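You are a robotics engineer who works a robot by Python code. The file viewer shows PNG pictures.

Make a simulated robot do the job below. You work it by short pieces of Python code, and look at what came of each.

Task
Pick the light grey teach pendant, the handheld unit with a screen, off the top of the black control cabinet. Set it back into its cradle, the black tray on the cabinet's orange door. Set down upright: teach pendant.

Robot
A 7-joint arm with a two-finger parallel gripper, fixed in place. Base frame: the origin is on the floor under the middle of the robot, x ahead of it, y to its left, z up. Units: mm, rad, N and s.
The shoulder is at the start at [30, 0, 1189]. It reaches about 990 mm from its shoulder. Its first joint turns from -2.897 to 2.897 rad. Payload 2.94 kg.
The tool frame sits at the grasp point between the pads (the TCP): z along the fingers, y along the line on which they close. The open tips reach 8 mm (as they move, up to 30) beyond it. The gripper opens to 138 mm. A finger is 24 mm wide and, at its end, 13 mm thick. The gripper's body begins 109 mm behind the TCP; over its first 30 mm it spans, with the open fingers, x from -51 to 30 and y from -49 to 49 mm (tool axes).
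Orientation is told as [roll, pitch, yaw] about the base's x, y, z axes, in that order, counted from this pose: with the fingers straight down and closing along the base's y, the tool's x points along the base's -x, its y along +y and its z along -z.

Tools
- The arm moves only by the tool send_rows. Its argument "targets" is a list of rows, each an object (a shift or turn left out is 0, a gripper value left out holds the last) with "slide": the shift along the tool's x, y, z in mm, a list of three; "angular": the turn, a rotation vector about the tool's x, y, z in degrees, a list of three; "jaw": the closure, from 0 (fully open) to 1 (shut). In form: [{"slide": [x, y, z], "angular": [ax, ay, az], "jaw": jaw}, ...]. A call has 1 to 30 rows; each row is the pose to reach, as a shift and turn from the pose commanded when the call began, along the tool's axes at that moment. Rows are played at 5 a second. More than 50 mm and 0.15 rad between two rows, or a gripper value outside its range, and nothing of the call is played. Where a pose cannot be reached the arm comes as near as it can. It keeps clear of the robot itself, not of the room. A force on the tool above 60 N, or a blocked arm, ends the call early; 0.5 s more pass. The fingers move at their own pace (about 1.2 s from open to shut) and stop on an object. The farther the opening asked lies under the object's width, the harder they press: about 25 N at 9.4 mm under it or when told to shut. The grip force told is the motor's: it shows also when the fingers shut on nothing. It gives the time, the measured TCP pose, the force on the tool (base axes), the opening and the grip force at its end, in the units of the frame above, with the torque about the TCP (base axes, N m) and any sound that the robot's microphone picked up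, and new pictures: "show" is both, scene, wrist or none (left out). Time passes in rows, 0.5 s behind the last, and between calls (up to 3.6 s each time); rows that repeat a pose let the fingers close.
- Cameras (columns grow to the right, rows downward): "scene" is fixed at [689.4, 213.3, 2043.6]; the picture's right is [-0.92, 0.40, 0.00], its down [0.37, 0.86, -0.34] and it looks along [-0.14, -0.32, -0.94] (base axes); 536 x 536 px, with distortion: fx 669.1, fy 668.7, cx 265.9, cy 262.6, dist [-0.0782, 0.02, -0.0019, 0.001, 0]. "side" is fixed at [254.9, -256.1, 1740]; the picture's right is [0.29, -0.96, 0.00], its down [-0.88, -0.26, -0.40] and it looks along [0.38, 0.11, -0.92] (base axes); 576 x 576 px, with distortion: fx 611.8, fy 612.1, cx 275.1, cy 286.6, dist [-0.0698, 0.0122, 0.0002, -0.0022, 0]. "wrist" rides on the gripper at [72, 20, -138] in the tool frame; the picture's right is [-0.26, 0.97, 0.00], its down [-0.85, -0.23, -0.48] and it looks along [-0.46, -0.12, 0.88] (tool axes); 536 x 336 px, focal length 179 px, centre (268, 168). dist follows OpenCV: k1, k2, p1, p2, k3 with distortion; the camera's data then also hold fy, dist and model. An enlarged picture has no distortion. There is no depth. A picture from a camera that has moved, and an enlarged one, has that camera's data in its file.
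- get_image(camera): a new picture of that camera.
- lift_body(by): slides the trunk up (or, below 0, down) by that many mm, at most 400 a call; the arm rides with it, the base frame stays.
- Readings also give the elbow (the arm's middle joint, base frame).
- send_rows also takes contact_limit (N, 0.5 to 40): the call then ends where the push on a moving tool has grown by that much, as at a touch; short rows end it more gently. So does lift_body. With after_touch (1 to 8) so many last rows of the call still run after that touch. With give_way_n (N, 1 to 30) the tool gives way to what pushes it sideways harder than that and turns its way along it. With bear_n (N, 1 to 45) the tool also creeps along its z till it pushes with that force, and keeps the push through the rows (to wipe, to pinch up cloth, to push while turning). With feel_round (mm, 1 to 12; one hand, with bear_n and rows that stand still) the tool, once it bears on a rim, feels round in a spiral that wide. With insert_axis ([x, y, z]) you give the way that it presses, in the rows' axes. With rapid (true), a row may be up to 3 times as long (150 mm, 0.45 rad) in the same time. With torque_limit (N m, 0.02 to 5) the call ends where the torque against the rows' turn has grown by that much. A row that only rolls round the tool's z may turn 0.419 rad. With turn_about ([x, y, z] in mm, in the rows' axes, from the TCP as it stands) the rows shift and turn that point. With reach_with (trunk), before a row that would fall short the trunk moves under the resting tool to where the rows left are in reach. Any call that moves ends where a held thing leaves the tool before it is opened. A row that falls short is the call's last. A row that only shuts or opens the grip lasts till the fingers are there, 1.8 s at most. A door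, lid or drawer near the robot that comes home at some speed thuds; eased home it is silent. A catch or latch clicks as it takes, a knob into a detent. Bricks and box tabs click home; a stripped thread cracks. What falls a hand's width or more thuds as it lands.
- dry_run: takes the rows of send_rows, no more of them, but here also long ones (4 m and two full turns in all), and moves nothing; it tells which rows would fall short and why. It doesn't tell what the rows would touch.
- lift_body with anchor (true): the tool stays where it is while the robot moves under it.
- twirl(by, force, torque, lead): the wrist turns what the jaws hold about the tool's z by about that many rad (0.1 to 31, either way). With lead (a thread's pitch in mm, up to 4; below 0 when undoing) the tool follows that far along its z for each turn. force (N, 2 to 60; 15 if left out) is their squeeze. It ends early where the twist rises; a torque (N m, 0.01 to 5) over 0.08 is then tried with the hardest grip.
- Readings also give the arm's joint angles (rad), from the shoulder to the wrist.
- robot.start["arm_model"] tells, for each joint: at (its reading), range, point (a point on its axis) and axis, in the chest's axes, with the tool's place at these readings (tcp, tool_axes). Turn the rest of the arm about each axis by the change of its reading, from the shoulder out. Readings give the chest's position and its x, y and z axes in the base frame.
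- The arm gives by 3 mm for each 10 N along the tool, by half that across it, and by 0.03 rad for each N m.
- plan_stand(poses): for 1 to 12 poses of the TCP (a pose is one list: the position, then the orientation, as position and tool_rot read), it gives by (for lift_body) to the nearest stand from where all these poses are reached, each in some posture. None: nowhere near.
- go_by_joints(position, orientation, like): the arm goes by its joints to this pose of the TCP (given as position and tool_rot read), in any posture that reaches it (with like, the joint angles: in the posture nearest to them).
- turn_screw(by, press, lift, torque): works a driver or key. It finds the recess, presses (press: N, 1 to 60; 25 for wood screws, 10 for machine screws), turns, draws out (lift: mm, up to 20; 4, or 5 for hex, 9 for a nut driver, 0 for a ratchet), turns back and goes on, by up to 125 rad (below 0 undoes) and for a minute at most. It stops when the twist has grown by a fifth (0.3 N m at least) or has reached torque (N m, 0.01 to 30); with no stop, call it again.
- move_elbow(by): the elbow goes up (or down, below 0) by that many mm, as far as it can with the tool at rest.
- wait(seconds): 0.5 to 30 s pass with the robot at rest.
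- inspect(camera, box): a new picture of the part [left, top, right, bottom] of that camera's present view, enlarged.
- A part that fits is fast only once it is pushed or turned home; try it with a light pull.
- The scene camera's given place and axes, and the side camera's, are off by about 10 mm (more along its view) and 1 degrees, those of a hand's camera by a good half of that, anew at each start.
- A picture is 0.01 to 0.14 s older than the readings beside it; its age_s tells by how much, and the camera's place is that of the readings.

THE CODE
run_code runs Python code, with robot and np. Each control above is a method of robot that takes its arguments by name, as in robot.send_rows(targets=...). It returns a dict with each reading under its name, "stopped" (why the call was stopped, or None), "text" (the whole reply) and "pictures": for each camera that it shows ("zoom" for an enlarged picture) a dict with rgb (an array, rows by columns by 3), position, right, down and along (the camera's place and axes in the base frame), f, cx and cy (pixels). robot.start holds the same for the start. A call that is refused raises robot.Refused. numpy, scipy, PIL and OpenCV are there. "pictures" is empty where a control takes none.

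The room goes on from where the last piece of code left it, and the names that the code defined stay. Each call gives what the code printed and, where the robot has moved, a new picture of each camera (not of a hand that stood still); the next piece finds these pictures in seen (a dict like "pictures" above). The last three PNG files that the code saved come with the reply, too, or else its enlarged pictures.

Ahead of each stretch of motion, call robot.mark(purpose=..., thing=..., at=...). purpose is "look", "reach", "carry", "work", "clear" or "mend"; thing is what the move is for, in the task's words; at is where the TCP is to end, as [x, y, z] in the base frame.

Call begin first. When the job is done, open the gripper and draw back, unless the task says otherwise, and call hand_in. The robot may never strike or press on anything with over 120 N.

Request:
begin()

```text
The code runs in /workdir/runs/start0.
t: 0.0
position: [428.5, -75.1, 1278.1]
tool_rot: [-0.003, 0.001, -0.002]
wrist_force: [-1.3, 0.7, -0.5]
moment: [0.0, -0.02, -0.02]
opening: 137.7
grip_force: 0.1
joint angles: [0.232, 0.058, 0.045, 1.599, -0.007, 1.485, -0.187]
elbow: [82.1, -11.1, 1543.5]
trunk travel left (down, up): [-409.0, 45.0]
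chest position: [0.0, -0.3, 1189.2]
chest axes: [[1.0, 0.0, 0.0], [0.0, 1.0, 0.0], [0.0, 0.0, 1.0]]
at 0 s; pictures: scene, wrist, side
```

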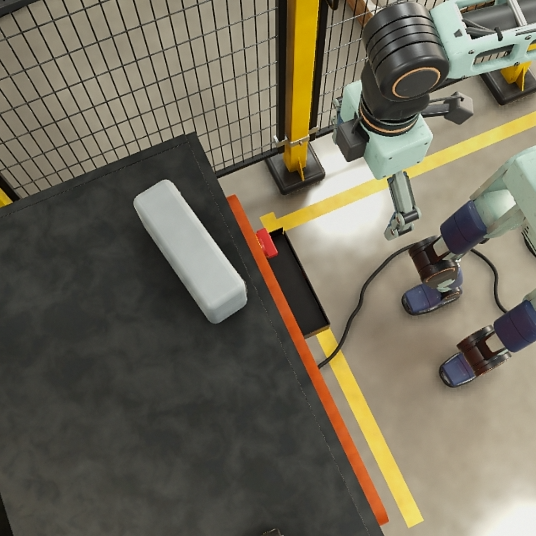

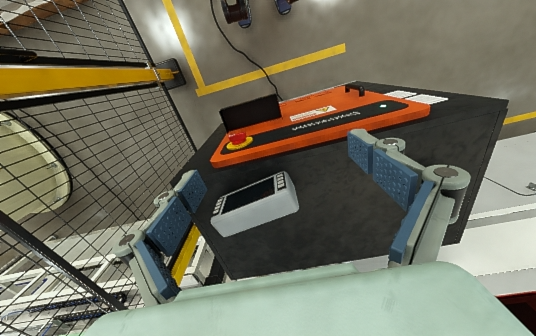

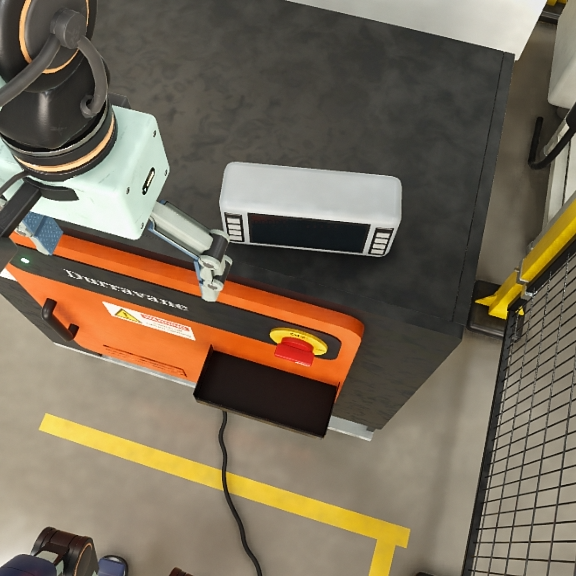

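```python
from PIL import Image
import cv2
print(robot.start.keys())
for k,v in robot.start.items():
    if k!='pictures': print(k, v)
for c,p in robot.start['pictures'].items():
    print(c, {k:v for k,v in p.items() if k!='rgb'})
z1=robot.inspect(camera='side', box=[200,130,420,290])
z2=robot.inspect(camera='side', box=[170,300,380,460])
z3=robot.inspect(camera='scene', box=[120,160,350,360])
for z in (z1,z2,z3):
    p=z['pictures']['zoom']; print(p['rgb'].shape,{k:v for k,v in p.items() if k!='rgb'})
```

```text
dict_keys(['stopped', 'text', 't', 'position', 'tool_rot', 'wrist_force', 'moment', 'opening', 'grip_force', 'joint angles', 'elbow', 'trunk travel left (down, up)', 'chest position', 'chest axes', 'pictures', 'arm_model'])
stopped None
text t: 0.0
position: [428.5, -75.1, 1278.1]
tool_rot: [-0.003, 0.001, -0.002]
wrist_force: [-1.3, 0.7, -0.5]
moment: [0.0, -0.02, -0.02]
opening: 137.7
grip_force: 0.1
joint angles: [0.232, 0.058, 0.045, 1.599, -0.007, 1.485, -0.187]
elbow: [82.1, -11.1, 1543.5]
trunk travel left (down, up): [-409.0, 45.0]
chest position: [0.0, -0.3, 1189.2]
chest axes: [[1.0, 0.0, 0.0], [0.0, 1.0, 0.0], [0.0, 0.0, 1.0]]
t 0.0
position [428.5, -75.1, 1278.1]
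tool_rot [-0.003, 0.001, -0.002]
wrist_force [-1.3, 0.7, -0.5]
moment [0.0, -0.02, -0.02]
opening 137.7
grip_force 0.1
joint angles [0.232, 0.058, 0.045, 1.599, -0.007, 1.485, -0.187]
elbow [82.1, -11.1, 1543.5]
trunk travel left (down, up) [-409.0, 45.0]
chest position [0.0, -0.3, 1189.2]
chest axes [[1.0, 0.0, 0.0], [0.0, 1.0, 0.0], [0.0, 0.0, 1.0]]
arm_model {'at': [0.2323, 0.05794, 0.04625, 1.59942, -0.00611, 1.48545, -0.18588], 'range': [[-2.86234, 2.86234], [-1.46608, 2.05949], [-2.56563, 2.56563], [0.03491, 2.56563], [-2.86234, 2.86234], [-2.00713, 2.00713], [-3.00197, 3.00197]], 'point': [[30.0, 0.0, -140.0], [30.0, 0.0, 0.0], [36.1, -1.4, 107.8], [83.8, -11.1, 357.4], [196.4, -32.4, 381.8], [429.4, -76.2, 361.3], [429.3, -76.4, 291.3]], 'axis': [[0.0, 0.0, -1.0], [0.2303, 0.9731, 0.0], [0.0563, -0.0133, 0.9983], [0.1851, 0.9827, 0.0027], [0.9791, -0.1842, -0.0863], [0.1846, 0.9828, -0.0035], [-0.0017, -0.0032, -1.0]], 'slides': [False, False, False, False, False, False, False], 'tcp': [429.0, -77.1, 89.3], 'tool_axes': [[-1.0, -0.0002, 0.0017], [-0.0003, 1.0, -0.0032], [-0.0017, -0.0032, -1.0]]}
scene {'position': array([ 689.4,  213.3, 2043.6]), 'right': array([-0.9183,  0.3959,  0.    ]), 'down': array([ 0.3718,  0.8625, -0.3433]), 'along': array([-0.1359, -0.3153, -0.9392]), 'f': 669.1, 'cx': 265.9, 'cy': 262.6, 'fy': 668.7, 'dist': array([-0.0782,  0.02  , -0.0019,  0.001 ,  0.    ]), 'model': 'radial', 'age_s': 0.031}
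wrist {'position': array([ 358.2,  -56.6, 1416.4]), 'right': array([ 0.2615,  0.9652, -0.0054]), 'down': array([ 0.8497, -0.2276,  0.4755]), 'along': array([ 0.4576, -0.129 , -0.8798]), 'f': 179.0, 'cx': 268.0, 'cy': 168.0, 'age_s': 0.042}
side {'position': array([ 254.9, -256.1, 1740. ]), 'right': array([ 0.2879, -0.9577,  0.    ]), 'down': array([-0.8792, -0.2643, -0.3965]), 'along': array([ 0.3797,  0.1141, -0.918 ]), 'f': 611.8, 'cx': 275.1, 'cy': 286.6, 'fy': 612.1, 'dist': array([-0.0698,  0.0122,  0.0002, -0.0022,  0.    ]), 'model': 'radial', 'age_s': 0.031}
(576, 576, 3) {'position': array([ 254.9, -256.1, 1740. ]), 'right': array([ 0.2879, -0.9577,  0.    ]), 'down': array([-0.8792, -0.2643, -0.3965]), 'along': array([ 0.3797,  0.1141, -0.918 ]), 'f': 1588.3, 'cx': 195.5, 'cy': 488.6, 'age_s': 0.031}
(576, 576, 3) {'position': array([ 254.9, -256.1, 1740. ]), 'right': array([ 0.2879, -0.9577,  0.    ]), 'down': array([-0.8792, -0.2643, -0.3965]), 'along': array([ 0.3797,  0.1141, -0.918 ]), 'f': 1665.3, 'cx': 287.6, 'cy': 31.9, 'age_s': 0.031}
(536, 536, 3) {'position': array([ 689.4,  213.3, 2043.6]), 'right': array([-0.9183,  0.3959,  0.    ]), 'down': array([ 0.3718,  0.8625, -0.3433]), 'along': array([-0.1359, -0.3153, -0.9392]), 'f': 1550.8, 'cx': 340.3, 'cy': 273.6, 'age_s': 0.031}
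at 0 s; pictures: 002_zoom.png, 003_zoom.png, 004_zoom.png
```

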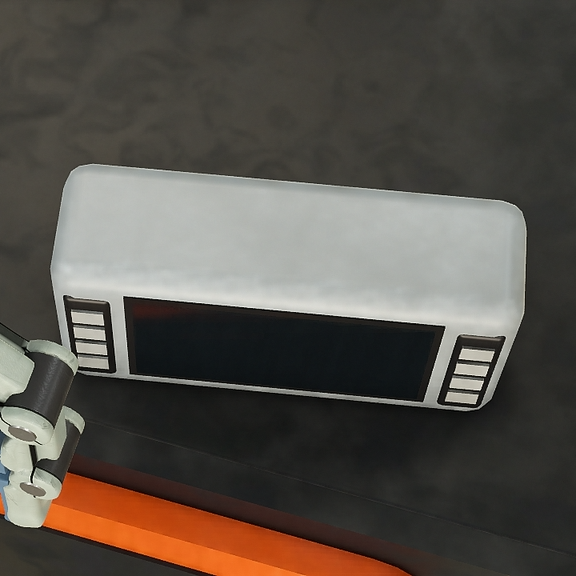

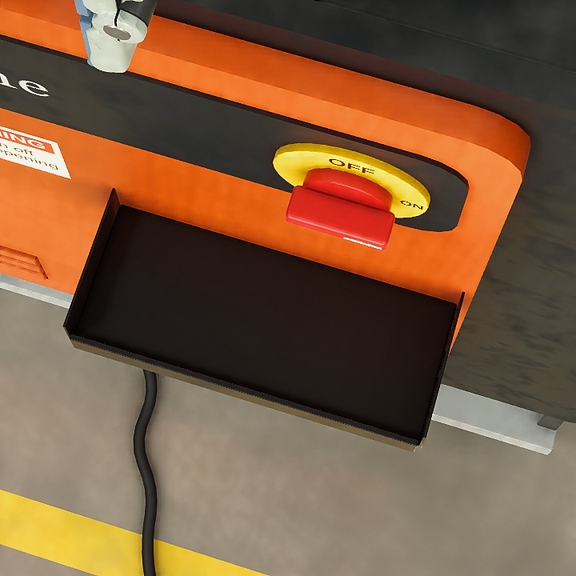

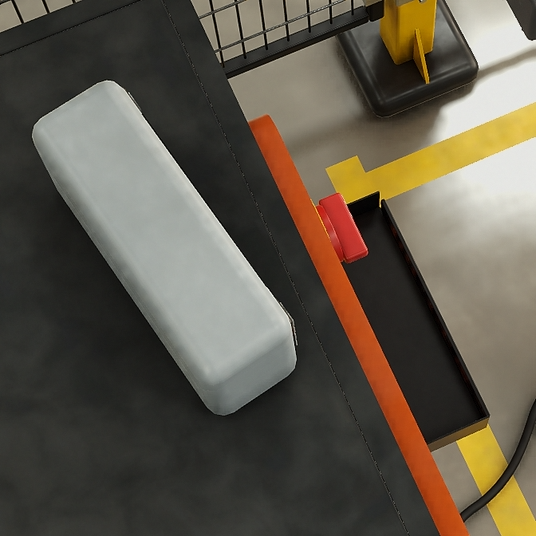

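```python
def ray(p,u,v):
    f=p['f']; fy=p.get('fy',f)
    if 'dist' in p:
        K=np.array([[f,0,p['cx']],[0,fy,p['cy']],[0,0,1.]])
        x,y=cv2.undistortPoints(np.array([[[u,v]]],float),K,np.array(p['dist'],float))[0,0]
    else:
        x=(u-p['cx'])/f; y=(v-p['cy'])/fy
    d=np.array(p['along'])+x*np.array(p['right'])+y*np.array(p['down'])
    return np.array(p['position'],float), d/np.linalg.norm(d)
def tri(*rays):
    A=np.zeros((3,3));b=np.zeros(3)
    for o,d in rays:
        M=np.eye(3)-np.outer(d,d);A+=M;b+=M@o
    X=np.linalg.solve(A,b)
    return X,[round(float(np.linalg.norm(np.cross(X-o,d))),1) for o,d in rays]
def proj(p,X):
    X=np.array(X,float)-p['position']
    x=X@p['right']/(X@p['along']);y=X@p['down']/(X@p['along'])
    if 'dist' in p:
        k1,k2,p1,p2,k3=p['dist'];r2=x*x+y*y;s=1+k1*r2+k2*r2*r2
        x,y=x*s+2*p1*x*y+p2*(r2+2*x*x), y*s+p1*(r2+2*y*y)+2*p2*x*y
    return np.array([p['cx']+p['f']*x,p['cy']+p.get('fy',p['f'])*y])
def onz(r,z):
    o,d=r; return o+d*(z-o[2])/d[2]
def zoom(cam,box):
    return robot.inspect(camera=cam,box=box)['pictures']['zoom']
def save(p,name,gamma=1.0,scale=1):
    im=(255*(p['rgb']/255.)**gamma).astype(np.uint8)
    if scale!=1: im=cv2.resize(im,None,fx=scale,fy=scale,interpolation=cv2.INTER_CUBIC)
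    Image.fromarray(im).save(name)
Z1,Z2,Z3=[z['pictures']['zoom'] for z in (z1,z2,z3)]
W1=zoom('wrist',[195,80,315,170])
W2=zoom('wrist',[195,155,315,250])
S1=zoom('scene',[225,205,360,350])
save(W1,'a.png',0.6);save(W2,'b.png',0.8);save(S1,'c.png',0.6)
for p in (W1,W2,S1):print(p['rgb'].shape,{k:v for k,v in p.items() if k!='rgb'})
```

```text
(336, 536, 3) {'position': array([ 358.2,  -56.6, 1416.4]), 'right': array([ 0.2615,  0.9652, -0.0054]), 'down': array([ 0.8497, -0.2276,  0.4755]), 'along': array([ 0.4576, -0.129 , -0.8798]), 'f': 668.2, 'cx': 316.5, 'cy': 328.5, 'age_s': 0.042}
(336, 536, 3) {'position': array([ 358.2,  -56.6, 1416.4]), 'right': array([ 0.2615,  0.9652, -0.0054]), 'down': array([ 0.8497, -0.2276,  0.4755]), 'along': array([ 0.4576, -0.129 , -0.8798]), 'f': 633.1, 'cx': 314.0, 'cy': 46.0, 'age_s': 0.042}
(536, 536, 3) {'position': array([ 689.4,  213.3, 2043.6]), 'right': array([-0.9183,  0.3959,  0.    ]), 'down': array([ 0.3718,  0.8625, -0.3433]), 'along': array([-0.1359, -0.3153, -0.9392]), 'f': 2466.0, 'cx': 169.6, 'cy': 212.4, 'age_s': 0.031}
at 0 s; pictures: a.png, b.png, c.png
```

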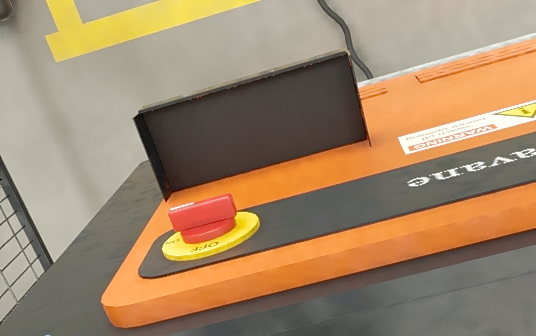

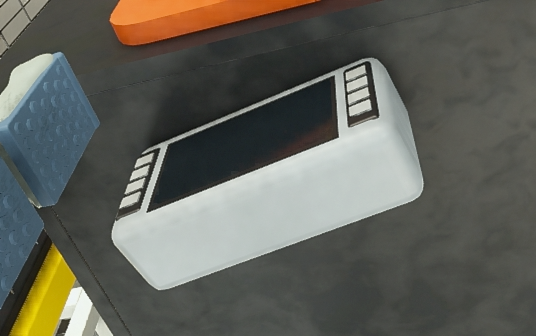

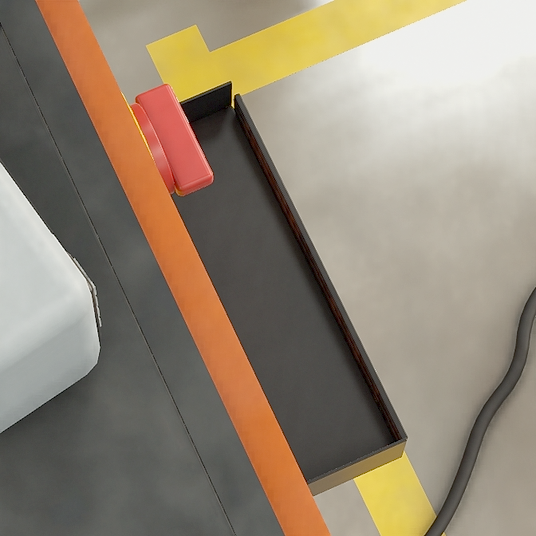

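```python
A1=zoom('side',[180,330,276,426])
A2=zoom('side',[265,350,361,446])
A3=zoom('side',[262,295,378,391])
save(A1,'a.png',0.5,1.5);save(A2,'b.png',0.5,1.5);save(A3,'c.png',0.7,1.5)
print(tri(ray(Z2,114,188),ray(W1,370,146)))
print(tri(ray(Z2,463,292),ray(W1,166,201)))
print(tri(ray(Z2,65,326),ray(W1,350,53),ray(S1,405,440)))
print(tri(ray(Z2,425,438),ray(W1,134,118),ray(S1,231,82)))
print('screen')
print(tri(ray(Z1,123,296),ray(W2,338,138)))
print(tri(ray(Z1,445,325),ray(W2,147,212)))
print(tri(ray(Z1,130,374),ray(W2,335,75)))
print(tri(ray(Z1,424,402),ray(W2,168,144)))
```

```text
(array([537.98632487, -50.37682741, 705.51711782]), [6.3, 6.3])
(array([ 541.89179037, -285.52498415,  687.60903734]), [5.7, 5.7])
(array([437.46340366, -52.97912733, 739.70093953]), [7.7, 5.9, 2.3])
(array([ 438.53539809, -280.3834537 ,  733.44003793]), [6.2, 10.2, 5.9])
screen
(array([ 619.2412703 , -110.15406198, 1063.57515878]), [3.4, 3.4])
(array([ 648.86173872, -264.20567644, 1063.20343806]), [3.4, 3.4])
(array([ 618.65437161, -110.21773272,  981.29942956]), [3.9, 3.9])
(array([ 647.11533675, -264.79051536,  982.94368379]), [3.6, 3.6])
at 0 s; pictures: a.png, b.png, c.png
```

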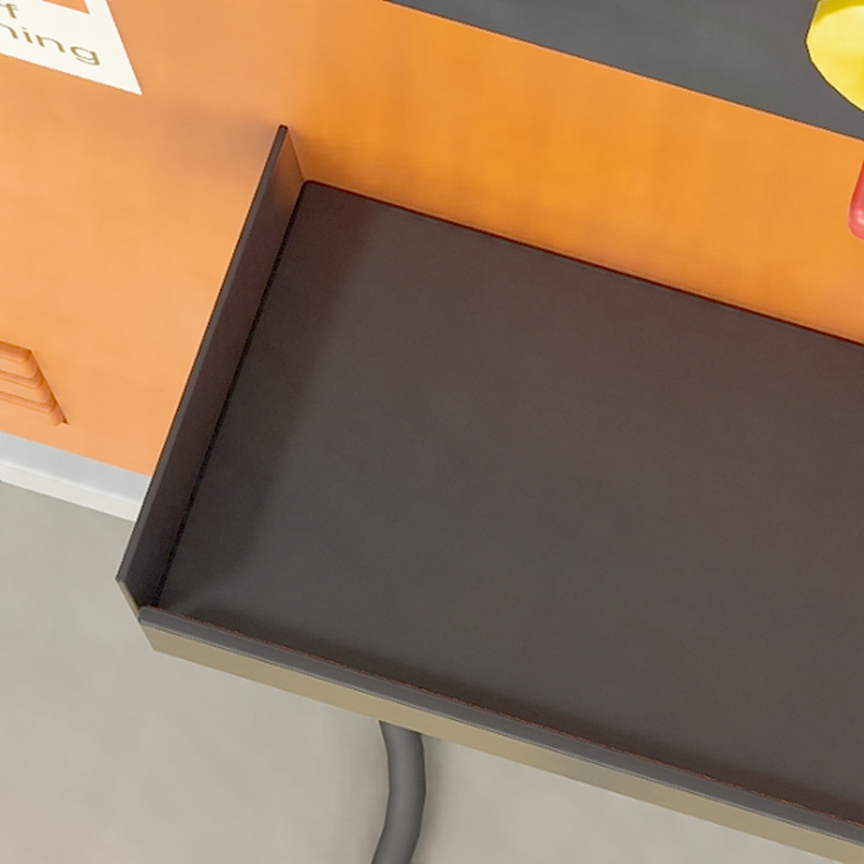

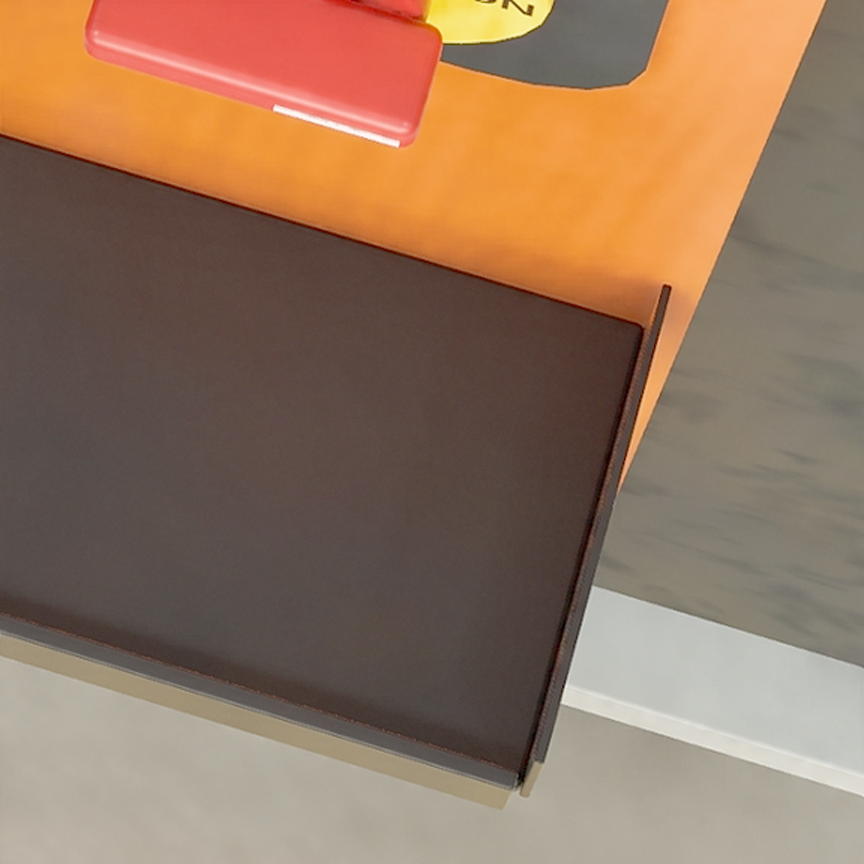

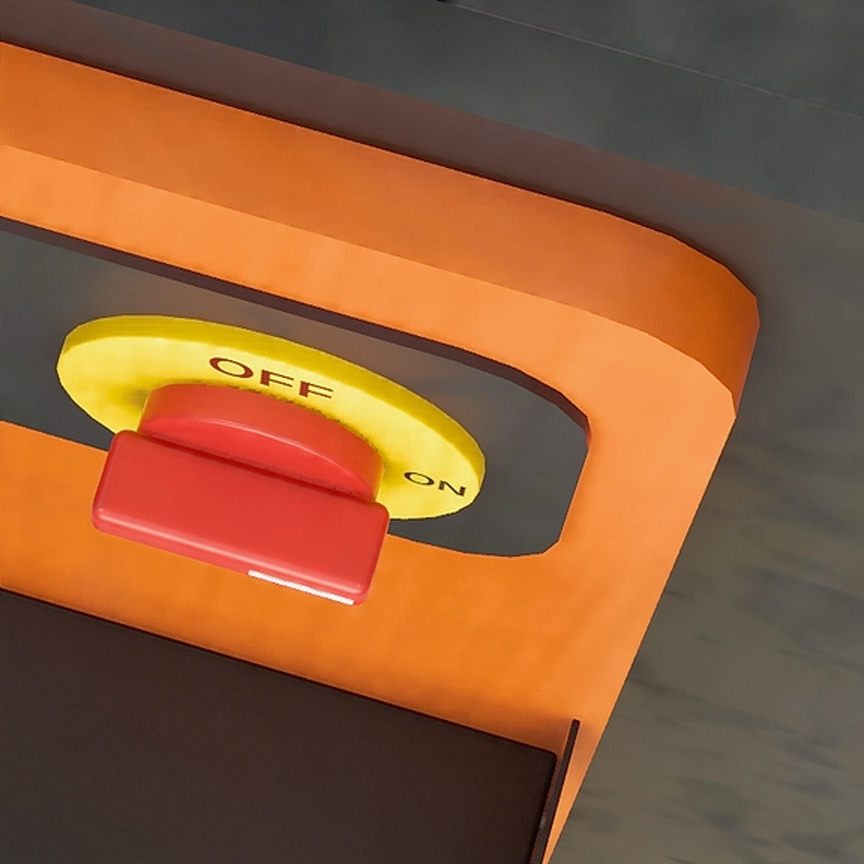

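```python
def grid(ps,name,gamma=1.0,ticks=True):
    ims=[]
    for p in ps:
        im=(255*(p['rgb']/255.)**gamma).astype(np.uint8)
        c=np.zeros((600,600,3),np.uint8);c[:im.shape[0],:im.shape[1]]=im
        ims.append(c)
    Image.fromarray(np.hstack(ims)).save(name)
F_side1=zoom('side',[340,480,436,576]);F_side2=zoom('side',[10,380,106,476])
F_sc1=zoom('scene',[235,180,325,270]);F_sc2=zoom('scene',[360,446,450,536])
F_w1=zoom('wrist',[155,55,245,111]);F_w2=zoom('wrist',[300,25,390,81])
grid([F_side1,F_side2],'a.png');grid([F_sc1,F_sc2],'b.png');grid([F_w1,F_w2],'c.png')
```

```text
at 0 s; pictures: a.png, b.png, c.png
```

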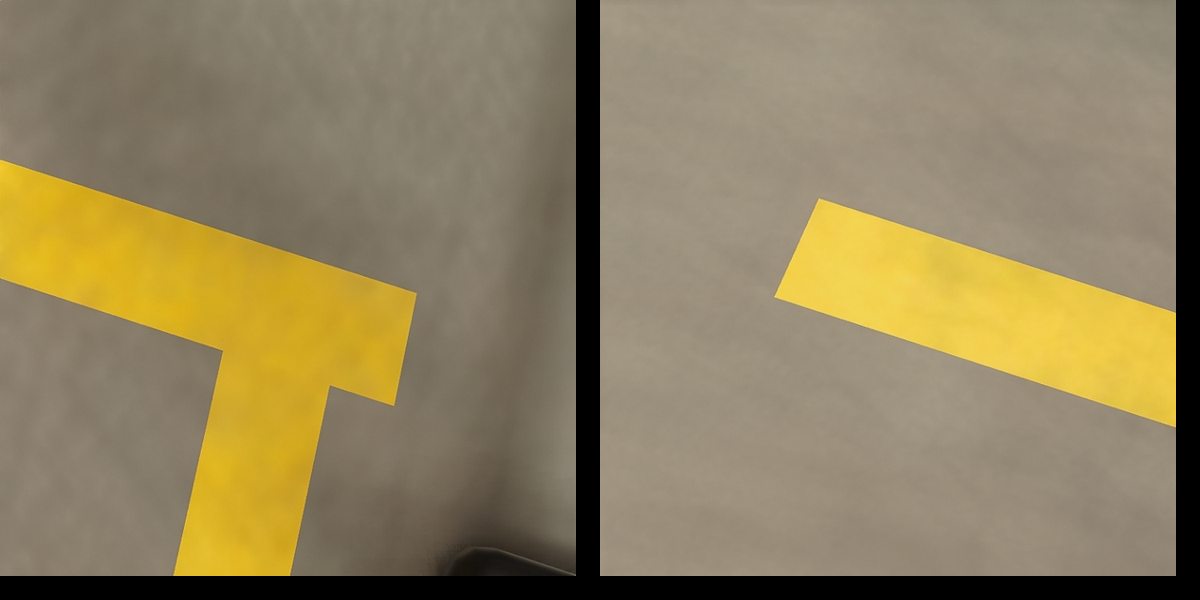

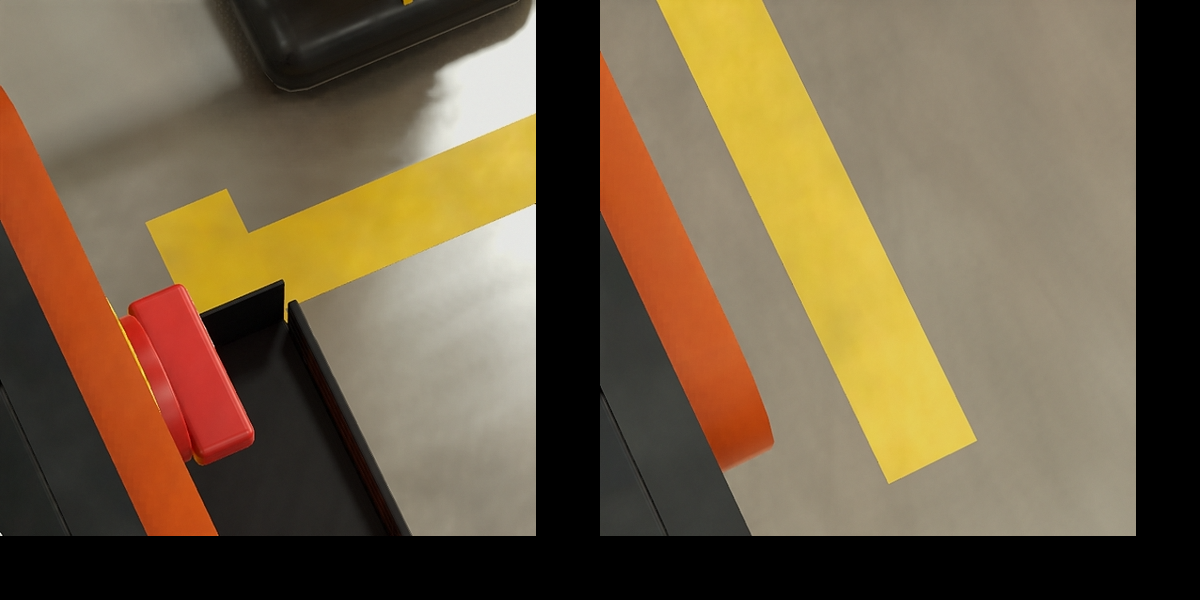

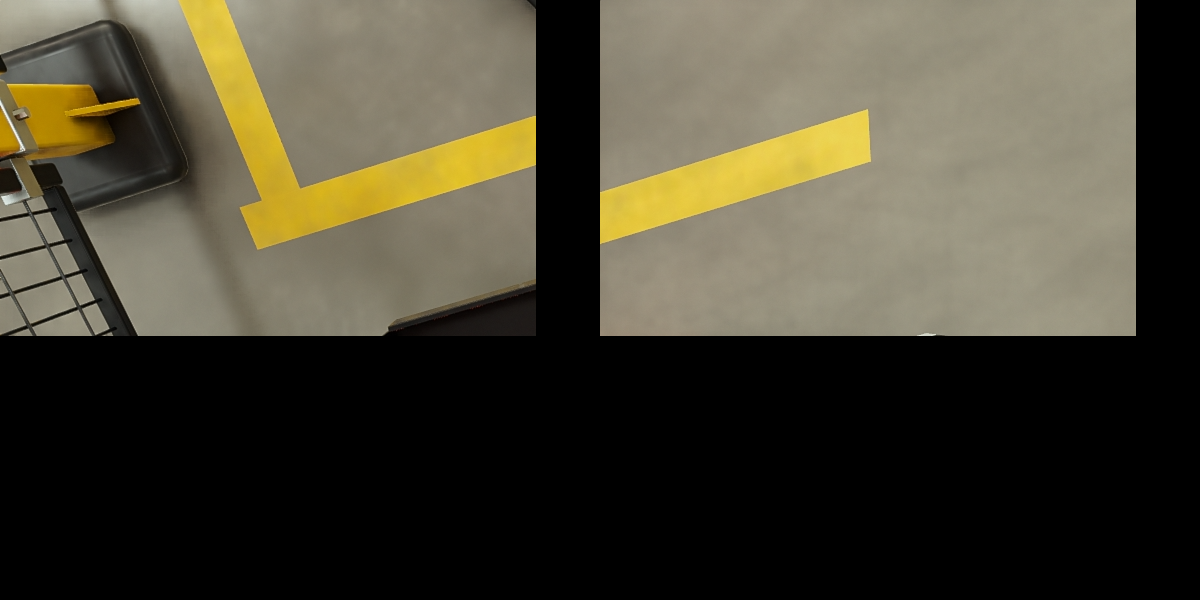

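```python
T_w=zoom('wrist',[207,90,297,146])
T_sc=zoom('scene',[270,275,360,365])
G_side=zoom('side',[160,210,256,306]); G_side2=zoom('side',[0,180,96,276])
G_sc=zoom('scene',[360,165,450,255])
G_w1=zoom('wrist',[120,160,230,260]);G_w2=zoom('wrist',[335,120,475,215])
save(T_w,'a.png',0.6,2)
grid([T_sc,G_sc],'b.png',0.7);grid([G_side,G_side2],'c.png')
```

```text
at 0 s; pictures: a.png, b.png, c.png
```

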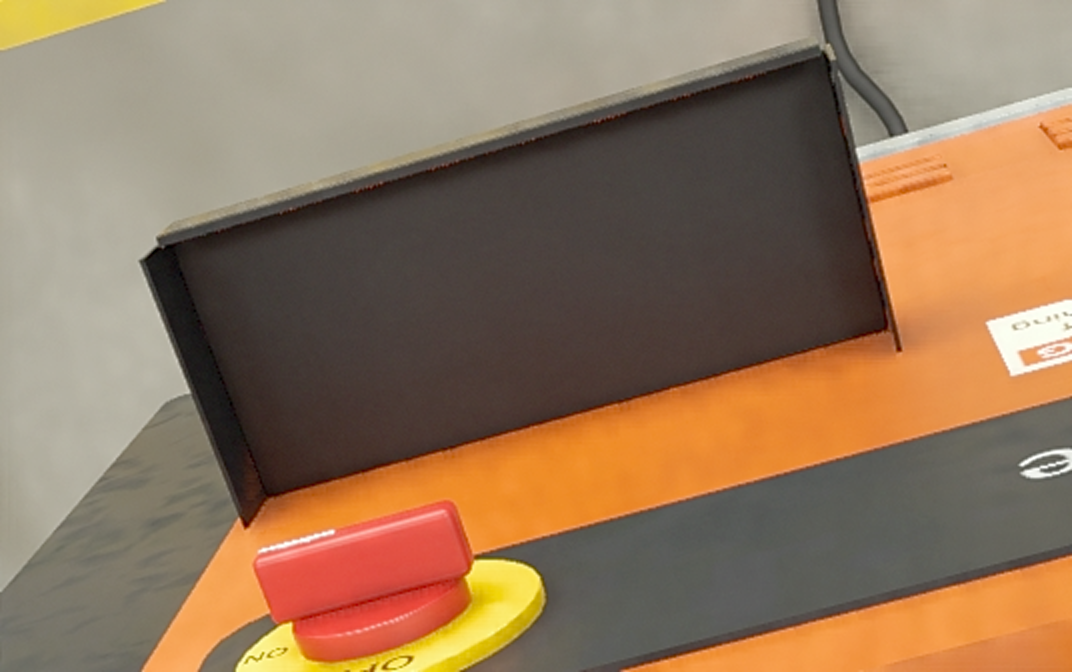

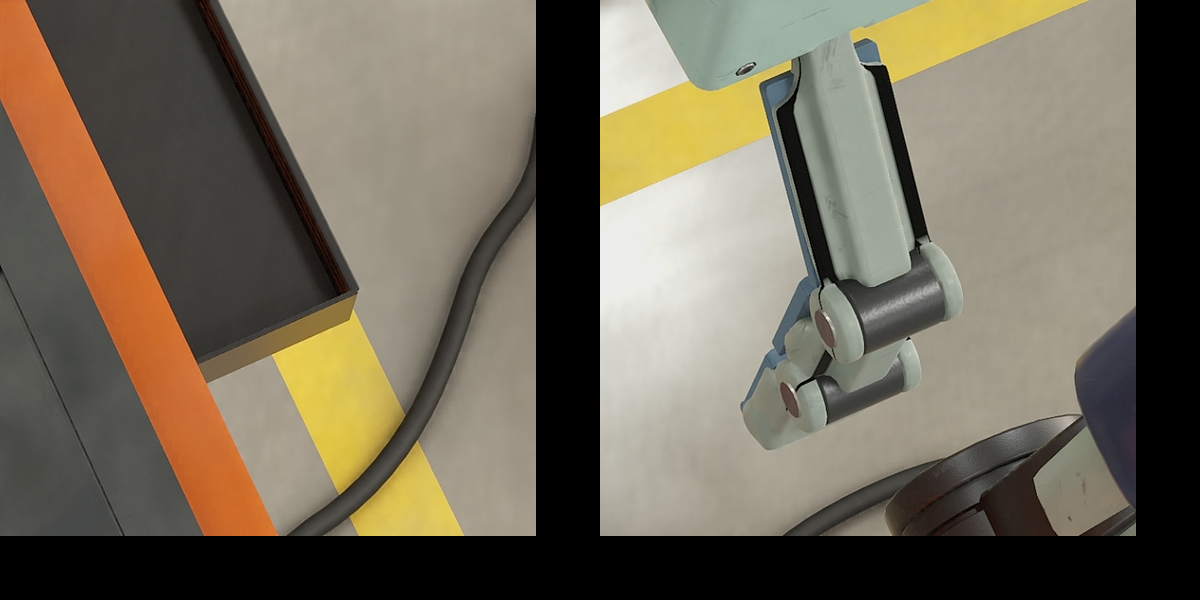

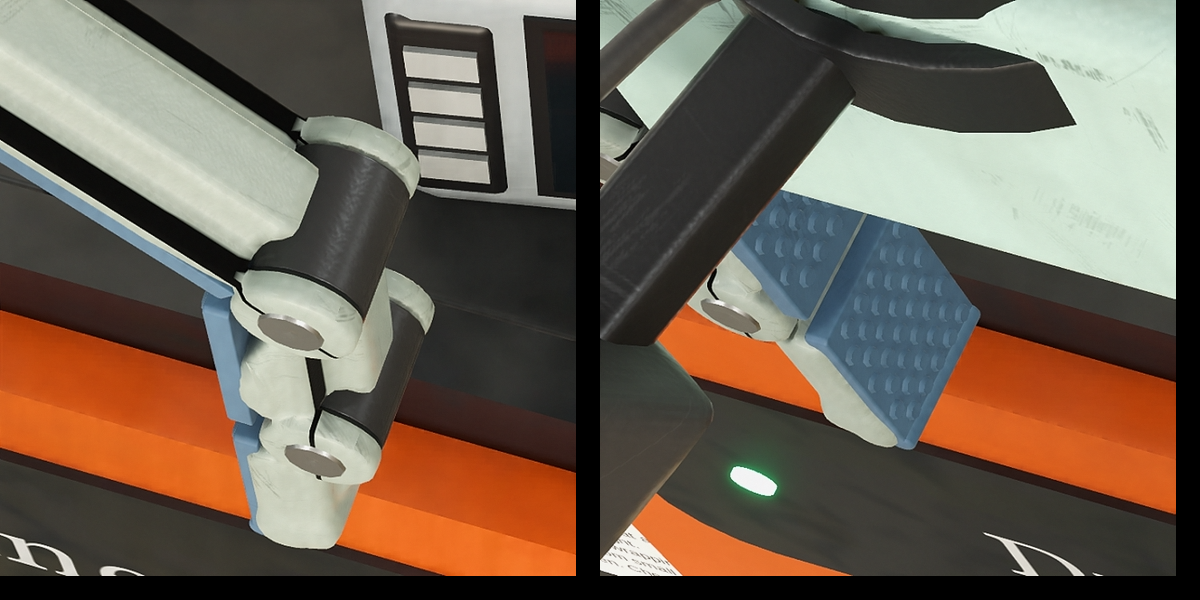

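```python
grid([G_w1,G_w2],'a.png')
P_side1=zoom('side',[205,150,305,250]);P_side2=zoom('side',[320,165,420,265])
P_sc1=zoom('scene',[120,165,210,255]);P_sc2=zoom('scene',[175,245,265,335])
grid([P_side1,P_side2],'b.png');grid([P_sc1,P_sc2],'c.png')
```

```text
at 0 s; pictures: a.png, b.png, c.png
```

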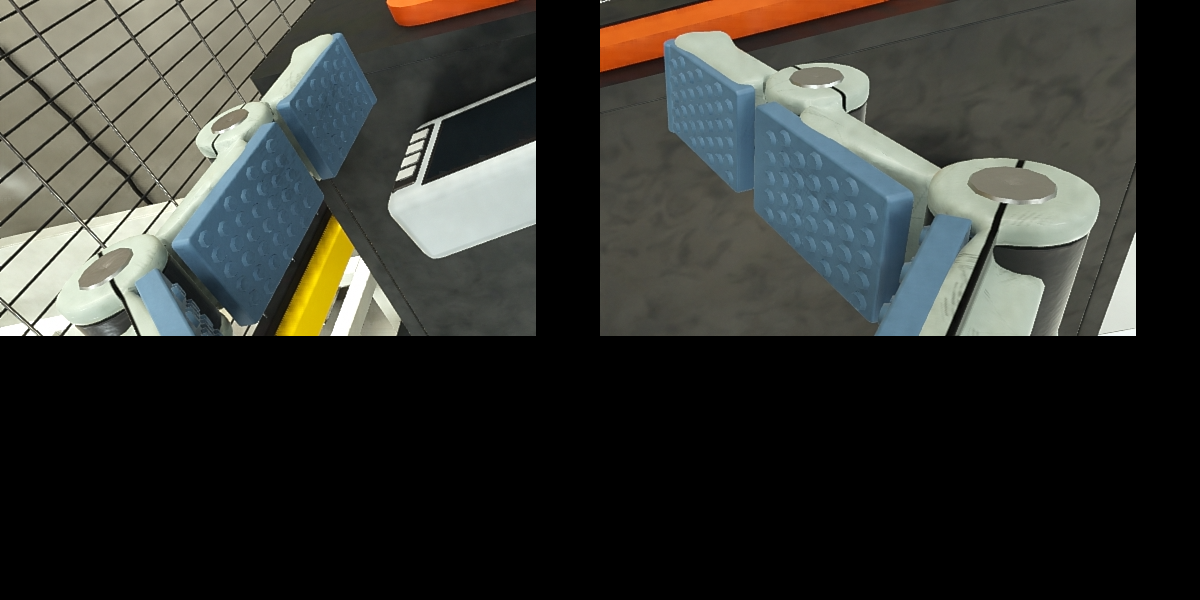

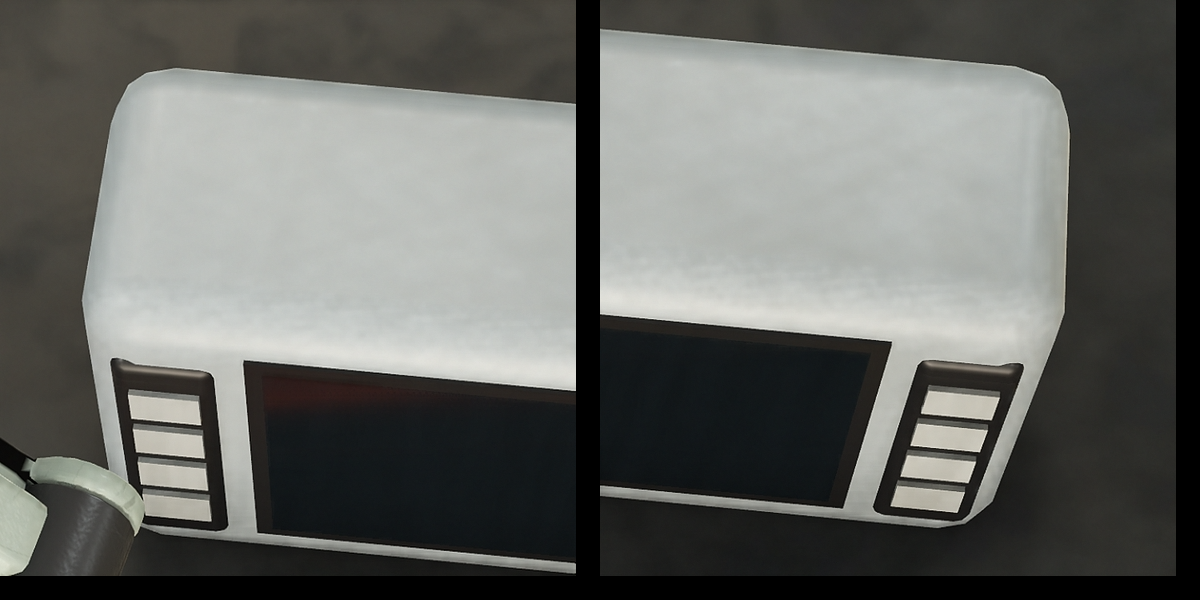

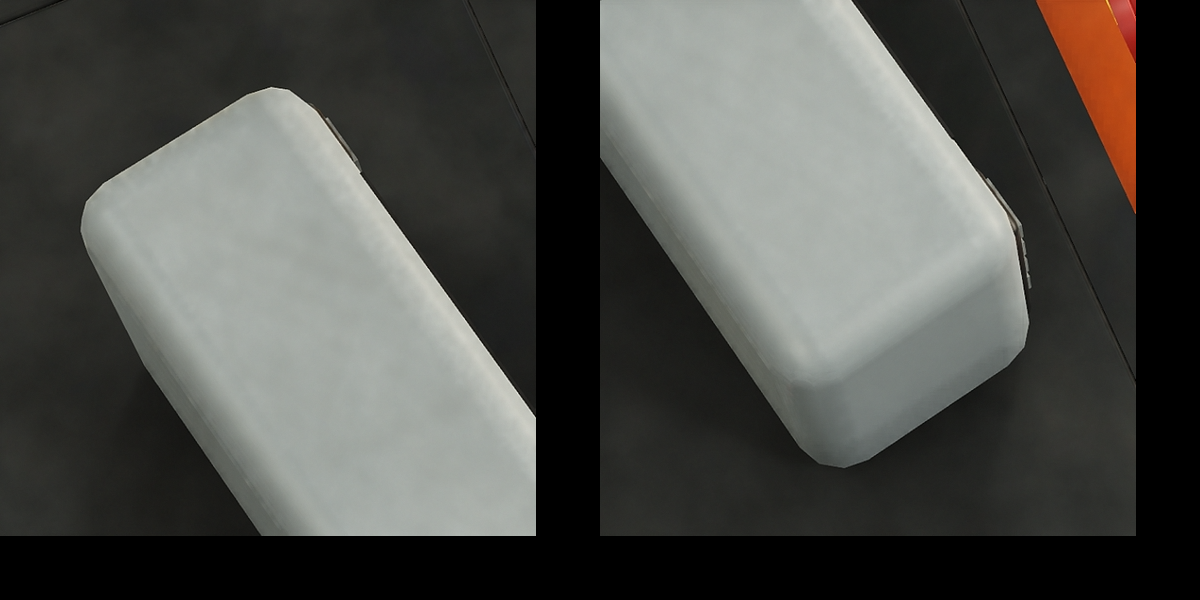

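```python
from scipy.spatial.transform import Rotation as Rot
from scipy.optimize import least_squares, minimize_scalar
R0=np.diag([-1.,1,-1])
def Rtool(rpy): return Rot.from_euler('xyz',rpy).as_matrix()@R0
def rpy_of(R): return Rot.from_matrix(R@R0.T).as_euler('xyz')
def Rz(a): return Rot.from_euler('z',a).as_matrix()
T0=(np.array(robot.start['position']),Rtool(robot.start['tool_rot']))
P={}  # name: (init, sigma or None)
def add(n,v,s=None): P[n]=(np.atleast_1d(np.array(v,float)),s)
for c,s in (('scene',1),('side',1),('wrist',.55)):
    add(c+'_t',[0,0,0],np.array([7,7,12])*s); add(c+'_r',[0,0,0],np.ones(3)*0.012*s)
def cam(x,c,p):
    Rm=np.array([p['right'],p['down'],p['along']]).T
    Rn=Rm@Rot.from_rotvec(x[c+'_r']).as_matrix()
    q=dict(p); q['position']=np.array(p['position'])+Rm@x[c+'_t']; q['right'],q['down'],q['along']=Rn.T
    return q
OBS=[] # cam, pic, uv, fn, sigma,label
def ob(c,p,uv,fn,s=1.2,l=''): OBS.append((c,p,np.array(uv,float),fn,s,l))
FL={'F1':[('side',F_side1,417,293),('scene',F_sc1,145.5,223),('wrist',F_w1,258,249.5)],
'F2':[('side',F_side1,394.5,405.5),('scene',F_sc1,227,189),('wrist',F_w1,240,207.5)],
'F3':[('side',F_side1,330,385.5),('scene',F_sc1,248,232.5),('wrist',F_w1,261.5,200.5)],
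'F4':[('side',F_side1,223,351),('wrist',F_w1,301,188.5)],
'F5':[('side',F_side2,219,198.5),('scene',F_sc2,288.5,484),('wrist',F_w2,271,161)],
'F6':[('side',F_side2,174.5,297.5),('scene',F_sc2,377.5,440.5),('wrist',F_w2,268,109)]}
for n,L in FL.items():
    add(n,onz(ray(*L[0][1:]),0)[:2])
    for c,p,u,v in L: ob(c,p,(u,v),lambda x,n=n:np.r_[x[n],1.0],1.2,n)
add('pin1',[15,85,-50]);add('pin2',[13,80,-20]);add('tip',[12,69,8],np.array([1.5,1.5,1.5]))
def g(n,sx,sy,T=T0): return lambda x:T[0]+T[1]@(x[n]*[sx,sy,1])
ob('wrist',G_w1,(105,268),g('pin1',1,-1),2.5,'pin1');ob('wrist',G_w2,(412,183),g('pin1',1,1),2.5,'pin1')
ob('side',G_side,(290,333),g('pin1',1,-1),3,'pin1');ob('scene',G_sc,(224,329),g('pin1',-1,1),3,'pin1')
ob('wrist',G_w1,(230,121),g('pin2',1,-1),2.5,'pin2');ob('wrist',G_w2,(216,76),g('pin2',1,1),2.5,'pin2')
ob('side',G_side,(314,462),g('pin2',1,-1),3,'pin2');ob('side',G_side2,(131,317),g('pin2',1,1),3,'pin2');ob('scene',G_sc,(189,399),g('pin2',-1,1),3,'pin2')
for c,p,uv,sx,sy in [('wrist',G_w1,(341,34),1,-1),('wrist',G_w1,(377,99),-1,-1),('wrist',G_w2,(65,42),1,1),('wrist',G_w2,(69,131),-1,1),('side',G_side2,(311,448),1,1),('side',G_side2,(379,312),-1,1)]:
    ob(c,p,uv,g('tip',sx,sy),4,'tip')
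# tray: origin at door, mid, floor top
add('tray',[535,-168,690]);add('tyaw',[0]);add('tdim',[95,115,40]) # depth, half width (wall middle), wall height
def tr(a,b,c,off=(0,0,0)): return lambda x:x['tray']+Rz(x['tyaw'][0])@(x['tdim']*[-a,b,c]+np.array(off))
def s15(u,v): return ((u+.5)/1.5-.5,(v+.5)/1.5-.5)
def s2(u,v): return ((u+.5)/2-.5,(v+.5)/2-.5)
ob('side',A1,s15(283,126),tr(0,1,1),1.2,'tLB');ob('side',A1,s15(120,579),tr(1,1,1),1.2,'tLF')
ob('side',A2,s15(667,286),tr(0,-1,1),1.2,'tRB');ob('side',A2,s15(539,761),tr(1,-1,1),1.2,'tRF')
ob('side',A1,s15(305,180),tr(0,1,0,(0,-1.5,0)),2,'fLB');ob('side',A2,s15(644,325),tr(0,-1,0,(0,1.5,0)),2,'fRB')
ob('wrist',T_w,s2(899,351),tr(0,1,1),1.2,'tLB');ob('wrist',T_w,s2(833,59),tr(1,1,1),1.5,'tLF')
ob('wrist',T_w,s2(246,526),tr(0,-1,1),1.2,'tRB');ob('wrist',T_w,s2(142,261),tr(1,-1,1),1.2,'tRF')
ob('wrist',T_w,s2(268,497),tr(0,-1,0,(0,1.5,0)),2,'fRB');ob('wrist',T_w,s2(887,331),tr(0,1,0,(0,-1.5,0)),2,'fLB')
ob('scene',F_sc1,(283,280.5),tr(1,-1,1),1.2,'tRF');ob('scene',T_sc,(357,292),tr(1,1,1),1.5,'tLF')
# pendant
add('pen',[665,-180,1020]);add('pyaw',[0.19]);add('pdim',[35,112,58]);add('prad',[12]);add('scr',[36,78,40,-40])
def pn(sy,top): return lambda x:x['pen']+Rz(x['pyaw'][0])@np.array([-x['scr'][0],sy*x['scr'][1],x['scr'][2 if top else 3]])
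ob('side',P_side1,(244,360),pn(1,1),1.2,'scr');ob('side',P_side1,(258,532.5),pn(1,0),1.5,'scr')
ob('side',P_side2,(292,342),pn(-1,1),1.2,'scr');ob('side',P_side2,(243,508),pn(-1,0),1.5,'scr')
ob('wrist',W2,(338,138),pn(1,1),1.2,'scr');ob('wrist',W2,(147,212),pn(-1,1),1.2,'scr');ob('wrist',W2,(335,75),pn(1,0),1.2,'scr');ob('wrist',W2,(168,144),pn(-1,0),1.2,'scr')
SIL=[]
for c,p,L in [('side',P_side1,[(180,68),(570,103),(110,126),(83,295),(130,83),(105,440),(200,537),(570,573)]),
 ('side',P_side2,[(5,30),(410,66),(455,85),(470,135),(465,305),(398,490),(340,528),(5,497)]),
 ('scene',P_sc1,[(247,93),(104,183),(81,228),(275,87),(145,365),(262,535),(400,228),(535,418)]),
 ('scene',P_sc2,[(1,160),(200,447),(243,467),(270,459),(408,365),(428,325),(255,3),(340,120)]),
 ('wrist',W2,[(165,289),(410,202),(423,180),(408,112),(380,64),(112,240),(150,283),(250,104)])]:
    for uv in L: SIL.append((c,p,uv))
def sdf_ray(o,d,c,R,h,r):
    o=R.T@(o-c);d=R.T@d;t0=-o@d
    t=t0+np.linspace(-150,150,151)
    for k in range(4):
        q=np.abs(o+t[:,None]*d)-(h-r)
        s=np.linalg.norm(np.maximum(q,0),axis=1)+np.minimum(q.max(1),0)-r
        i=s.argmin();dt=t[1]-t[0];t=t[i]+np.linspace(-dt,dt,21)
    return s.min(),t[10]
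EXTRA=[lambda x:[(x['scr'][0]-x['pdim'][0]-0.7)/0.7]]
def unpack(v):
    x={};i=0
    for n,(a,s) in P.items(): x[n]=v[i:i+len(a)];i+=len(a)
    return x
def res(v,verbose=False):
    x=unpack(v);r=[]
    for n,(a,s) in P.items():
        if s is not None: r+=list((x[n]-a)/s)
    cc={}
    def C(c,p):
        if id(p) not in cc: cc[id(p)]=cam(x,c,p)
        return cc[id(p)]
    for c,p,uv,fn,s,l in OBS:
        e=proj(C(c,p),fn(x))-uv;r+=list(e/s)
        if verbose and np.abs(e/s).max()>1.3: print(c,l,e.round(1))
    Rp=Rz(x['pyaw'][0])
    for c,p,uv in SIL:
        o,d=ray(C(c,p),*uv);s,t=sdf_ray(o,d,x['pen'],Rp,x['pdim'],x['prad'][0]);e=s/t*p['f'];r.append(e/2)
        if verbose and abs(e)>2.5: print(c,'sil',uv,round(e,1))
    for f in EXTRA: r+=list(f(x))
    return np.array(r)
def solve(xi=None):
    v0=np.concatenate([(xi[n] if xi and n in xi else a) for n,(a,s) in P.items()])
    sol=least_squares(res,v0,x_scale='jac',loss='soft_l1',max_nfev=40)
    res(sol.x,True)
    sd=unpack(np.sqrt(np.diag(np.linalg.pinv(sol.jac.T@sol.jac,rcond=1e-15))));x=unpack(sol.x)
    for n in x: print(n,x[n].round(4 if n.endswith('_r') or 'yaw' in n else 1),sd[n].round(4 if n.endswith('_r') or 'yaw' in n else 1))
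    print(sol.cost);return x
X=solve()
```

```text
scene_t [  2.3   4.5 -15.7] [2.5 1.9 4.4]
scene_r [-0.0162 -0.0112  0.0187] [0.0023 0.0031 0.0024]
side_t [ 0.5  0.2 -3.2] [1.5 2.  3.4]
side_r [-0.0094 -0.0006 -0.0013] [0.0037 0.0025 0.002 ]
wrist_t [-2.9 -2.3 -1. ] [0.5 1.  2.2]
wrist_r [-0.0043  0.0059  0.006 ] [0.0035 0.0027 0.0019]
F1 [ 385.5 -597.1] [4.9 3.1]
F2 [ 335.6 -597. ] [4.9 3.1]
F3 [ 335.5 -567.5] [4.9 3. ]
F4 [ 335.6 -517. ] [4.9 2.9]
F5 [388.4 470.4] [4.7 3.2]
F6 [338.3 470.5] [4.8 3.2]
pin1 [ 13.2  83.5 -68. ] [0.6 0.6 2. ]
pin2 [ 13.2  82.4 -28. ] [0.6 0.5 1.9]
tip [11.8 69.1  8.2] [0.4 0.8 1.4]
tray [ 544.9 -168.1  625.3] [2.6 1.5 2.6]
tyaw [-0.0029] [0.0025]
tdim [ 98.6 122.5  35.4] [0.5 0.5 1.8]
pen [ 665.7 -181.5 1019.1] [1.7 1.  1.7]
pyaw [0.1867] [0.0026]
pdim [ 37.1 116.8  55.2] [0.3 0.6 0.8]
prad [13.8] [0.9]
scr [ 37.5  78.6  45.5 -38. ] [0.7 0.4 1.2 1.3]
12.513767424709688
at 0 s; pictures: none, as the robot has not moved
```

```python
H1=zoom('scene',[310,50,490,250]);H2=zoom('side',[0,60,250,310])
save(H1,'a.png',0.8,1.7);save(H2,'b.png',0.8,1.7)
def R_(c,p,u,v): return ray(cam(X,c,p),u,v)
def onx(r,x):
    o,d=r;return o+d*(x-o[0])/d[0]
def ony(r,y):
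    o,d=r;return o+d*(y-o[1])/d[1]
print('switch handle top front corners')
print(tri(R_('side',A3,*s15(96,516)),R_('wrist',T_w,*s2(453,510)),R_('scene',F_sc1,251,435)))
print(tri(R_('side',A3,*s15(368,590)),R_('wrist',T_w,*s2(256,564)),R_('scene',F_sc1,181,286)))
print('white mark',tri(R_('side',A3,*s15(249,572)),R_('wrist',T_w,*s2(334,532))))
print('ON',tri(R_('side',A3,*s15(436,484)),R_('wrist',T_w,*s2(266,656))))
for uv in [(57,368),(484,485),(230,335)]: print('yellow',onx(R_('side',A3,*s15(*uv)),537))
for uv in [(0,145),(600,312),(735,410)]: print('door front top',onx(R_('side',A3,*s15(*uv)),545))
# front wall
for uv in [(140,622),(155,650),(860,832)]: print('front wall outer',onx(R_('side',A1,*s15(*uv)),446.6))
for uv in [(514,789),(503,809),(0,634),(0,659),(527,797)]: print('front wall outer',onx(R_('side',A2,*s15(*uv)),446.0))
print('front wall top -y end inner', tri(R_('side',A2,*s15(519,773)),R_('scene',F_sc1,289,304),R_('wrist',T_w,*s2(160,248))))
print('front wall top -y end outer', tri(R_('side',A2,*s15(515,788)),R_('scene',F_sc1,297,300),R_('wrist',T_w,*s2(157,238))))
# knuckle outline in tool frame on the plane x=12
def totool(Xw,T=T0): return T[1].T@(Xw-T[0])
def ontool(r,ax,val,T=T0):
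    o,d=r;o=T[1].T@(o-T[0]);d=T[1].T@d;return o+d*(val-o[ax])/d[ax]
for uv in [(499,200),(490,180),(485,230),(450,163)]: print('k1',ontool(R_('wrist',G_w2,*uv),0,11).round(1))
for uv in [(269,82),(262,70),(265,100)]: print('k2',ontool(R_('wrist',G_w2,*uv),0,11).round(1))
for uv in [(362,330),(350,350)]: print('k1',ontool(R_('side',G_side,*uv),0,11).round(1))
for uv in [(381,455),(372,478),(335,545),(350,510)]: print('k2',ontool(R_('side',G_side,*uv),0,11).round(1))
```

```text
switch handle top front corners
(array([ 509.51868641, -179.24038871,  840.15248894]), [0.4, 0.8, 0.4])
(array([ 509.52907313, -236.83258715,  841.34999974]), [0.8, 0.3, 0.8])
white mark (array([ 507.44934038, -213.01047825,  838.49938715]), [0.0, 0.0])
ON (array([ 536.99501222, -244.89909156,  838.12050915]), [0.1, 0.1])
yellow [ 537.         -162.70900697  842.18464514]
yellow [ 537.         -254.50604829  846.09925363]
yellow [ 537.         -198.8083739   894.29035596]
door front top [ 545.         -149.82252191  941.61761301]
door front top [ 545.         -266.83254255  942.96685855]
door front top [ 545.         -296.96382538  910.67691781]
front wall outer [446.6        -44.54032266 620.14639881]
front wall outer [446.6        -44.41259099 592.84135533]
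front wall outer [ 446.6        -199.83059514  630.65956603]
front wall outer [ 446.         -288.17776325  621.29280001]
front wall outer [ 446.         -287.80013209  594.61418378]
front wall outer [ 446.         -179.47096061  619.38656518]
front wall outer [ 446.         -179.00357066  590.37205312]
front wall outer [ 446.         -291.24069479  616.76594398]
front wall top -y end inner (array([ 445.27588414, -287.39790817,  644.57126642]), [0.3, 0.6, 0.4])
front wall top -y end outer (array([ 441.94842503, -287.26447532,  645.05955187]), [0.4, 0.5, 0.2])
k1 [ 11.   90.7 -71.7]
k1 [ 11.   93.2 -67.9]
k1 [ 11.   85.2 -76.2]
k1 [ 11.   92.7 -63. ]
k2 [ 11.   90.2 -30.6]
k2 [ 11.   92.2 -25.7]
k2 [ 11.   85.9 -36.4]
k1 [ 11.  -92.  -69.6]
k1 [ 11.  -89.8 -62.5]
k2 [ 11.  -91.1 -31. ]
k2 [ 11.  -89.1 -21.9]
k2 [ 11.  -81.1   7.8]
k2 [ 11.  -84.7  -7.6]
at 0 s; pictures: a.png, b.png
```

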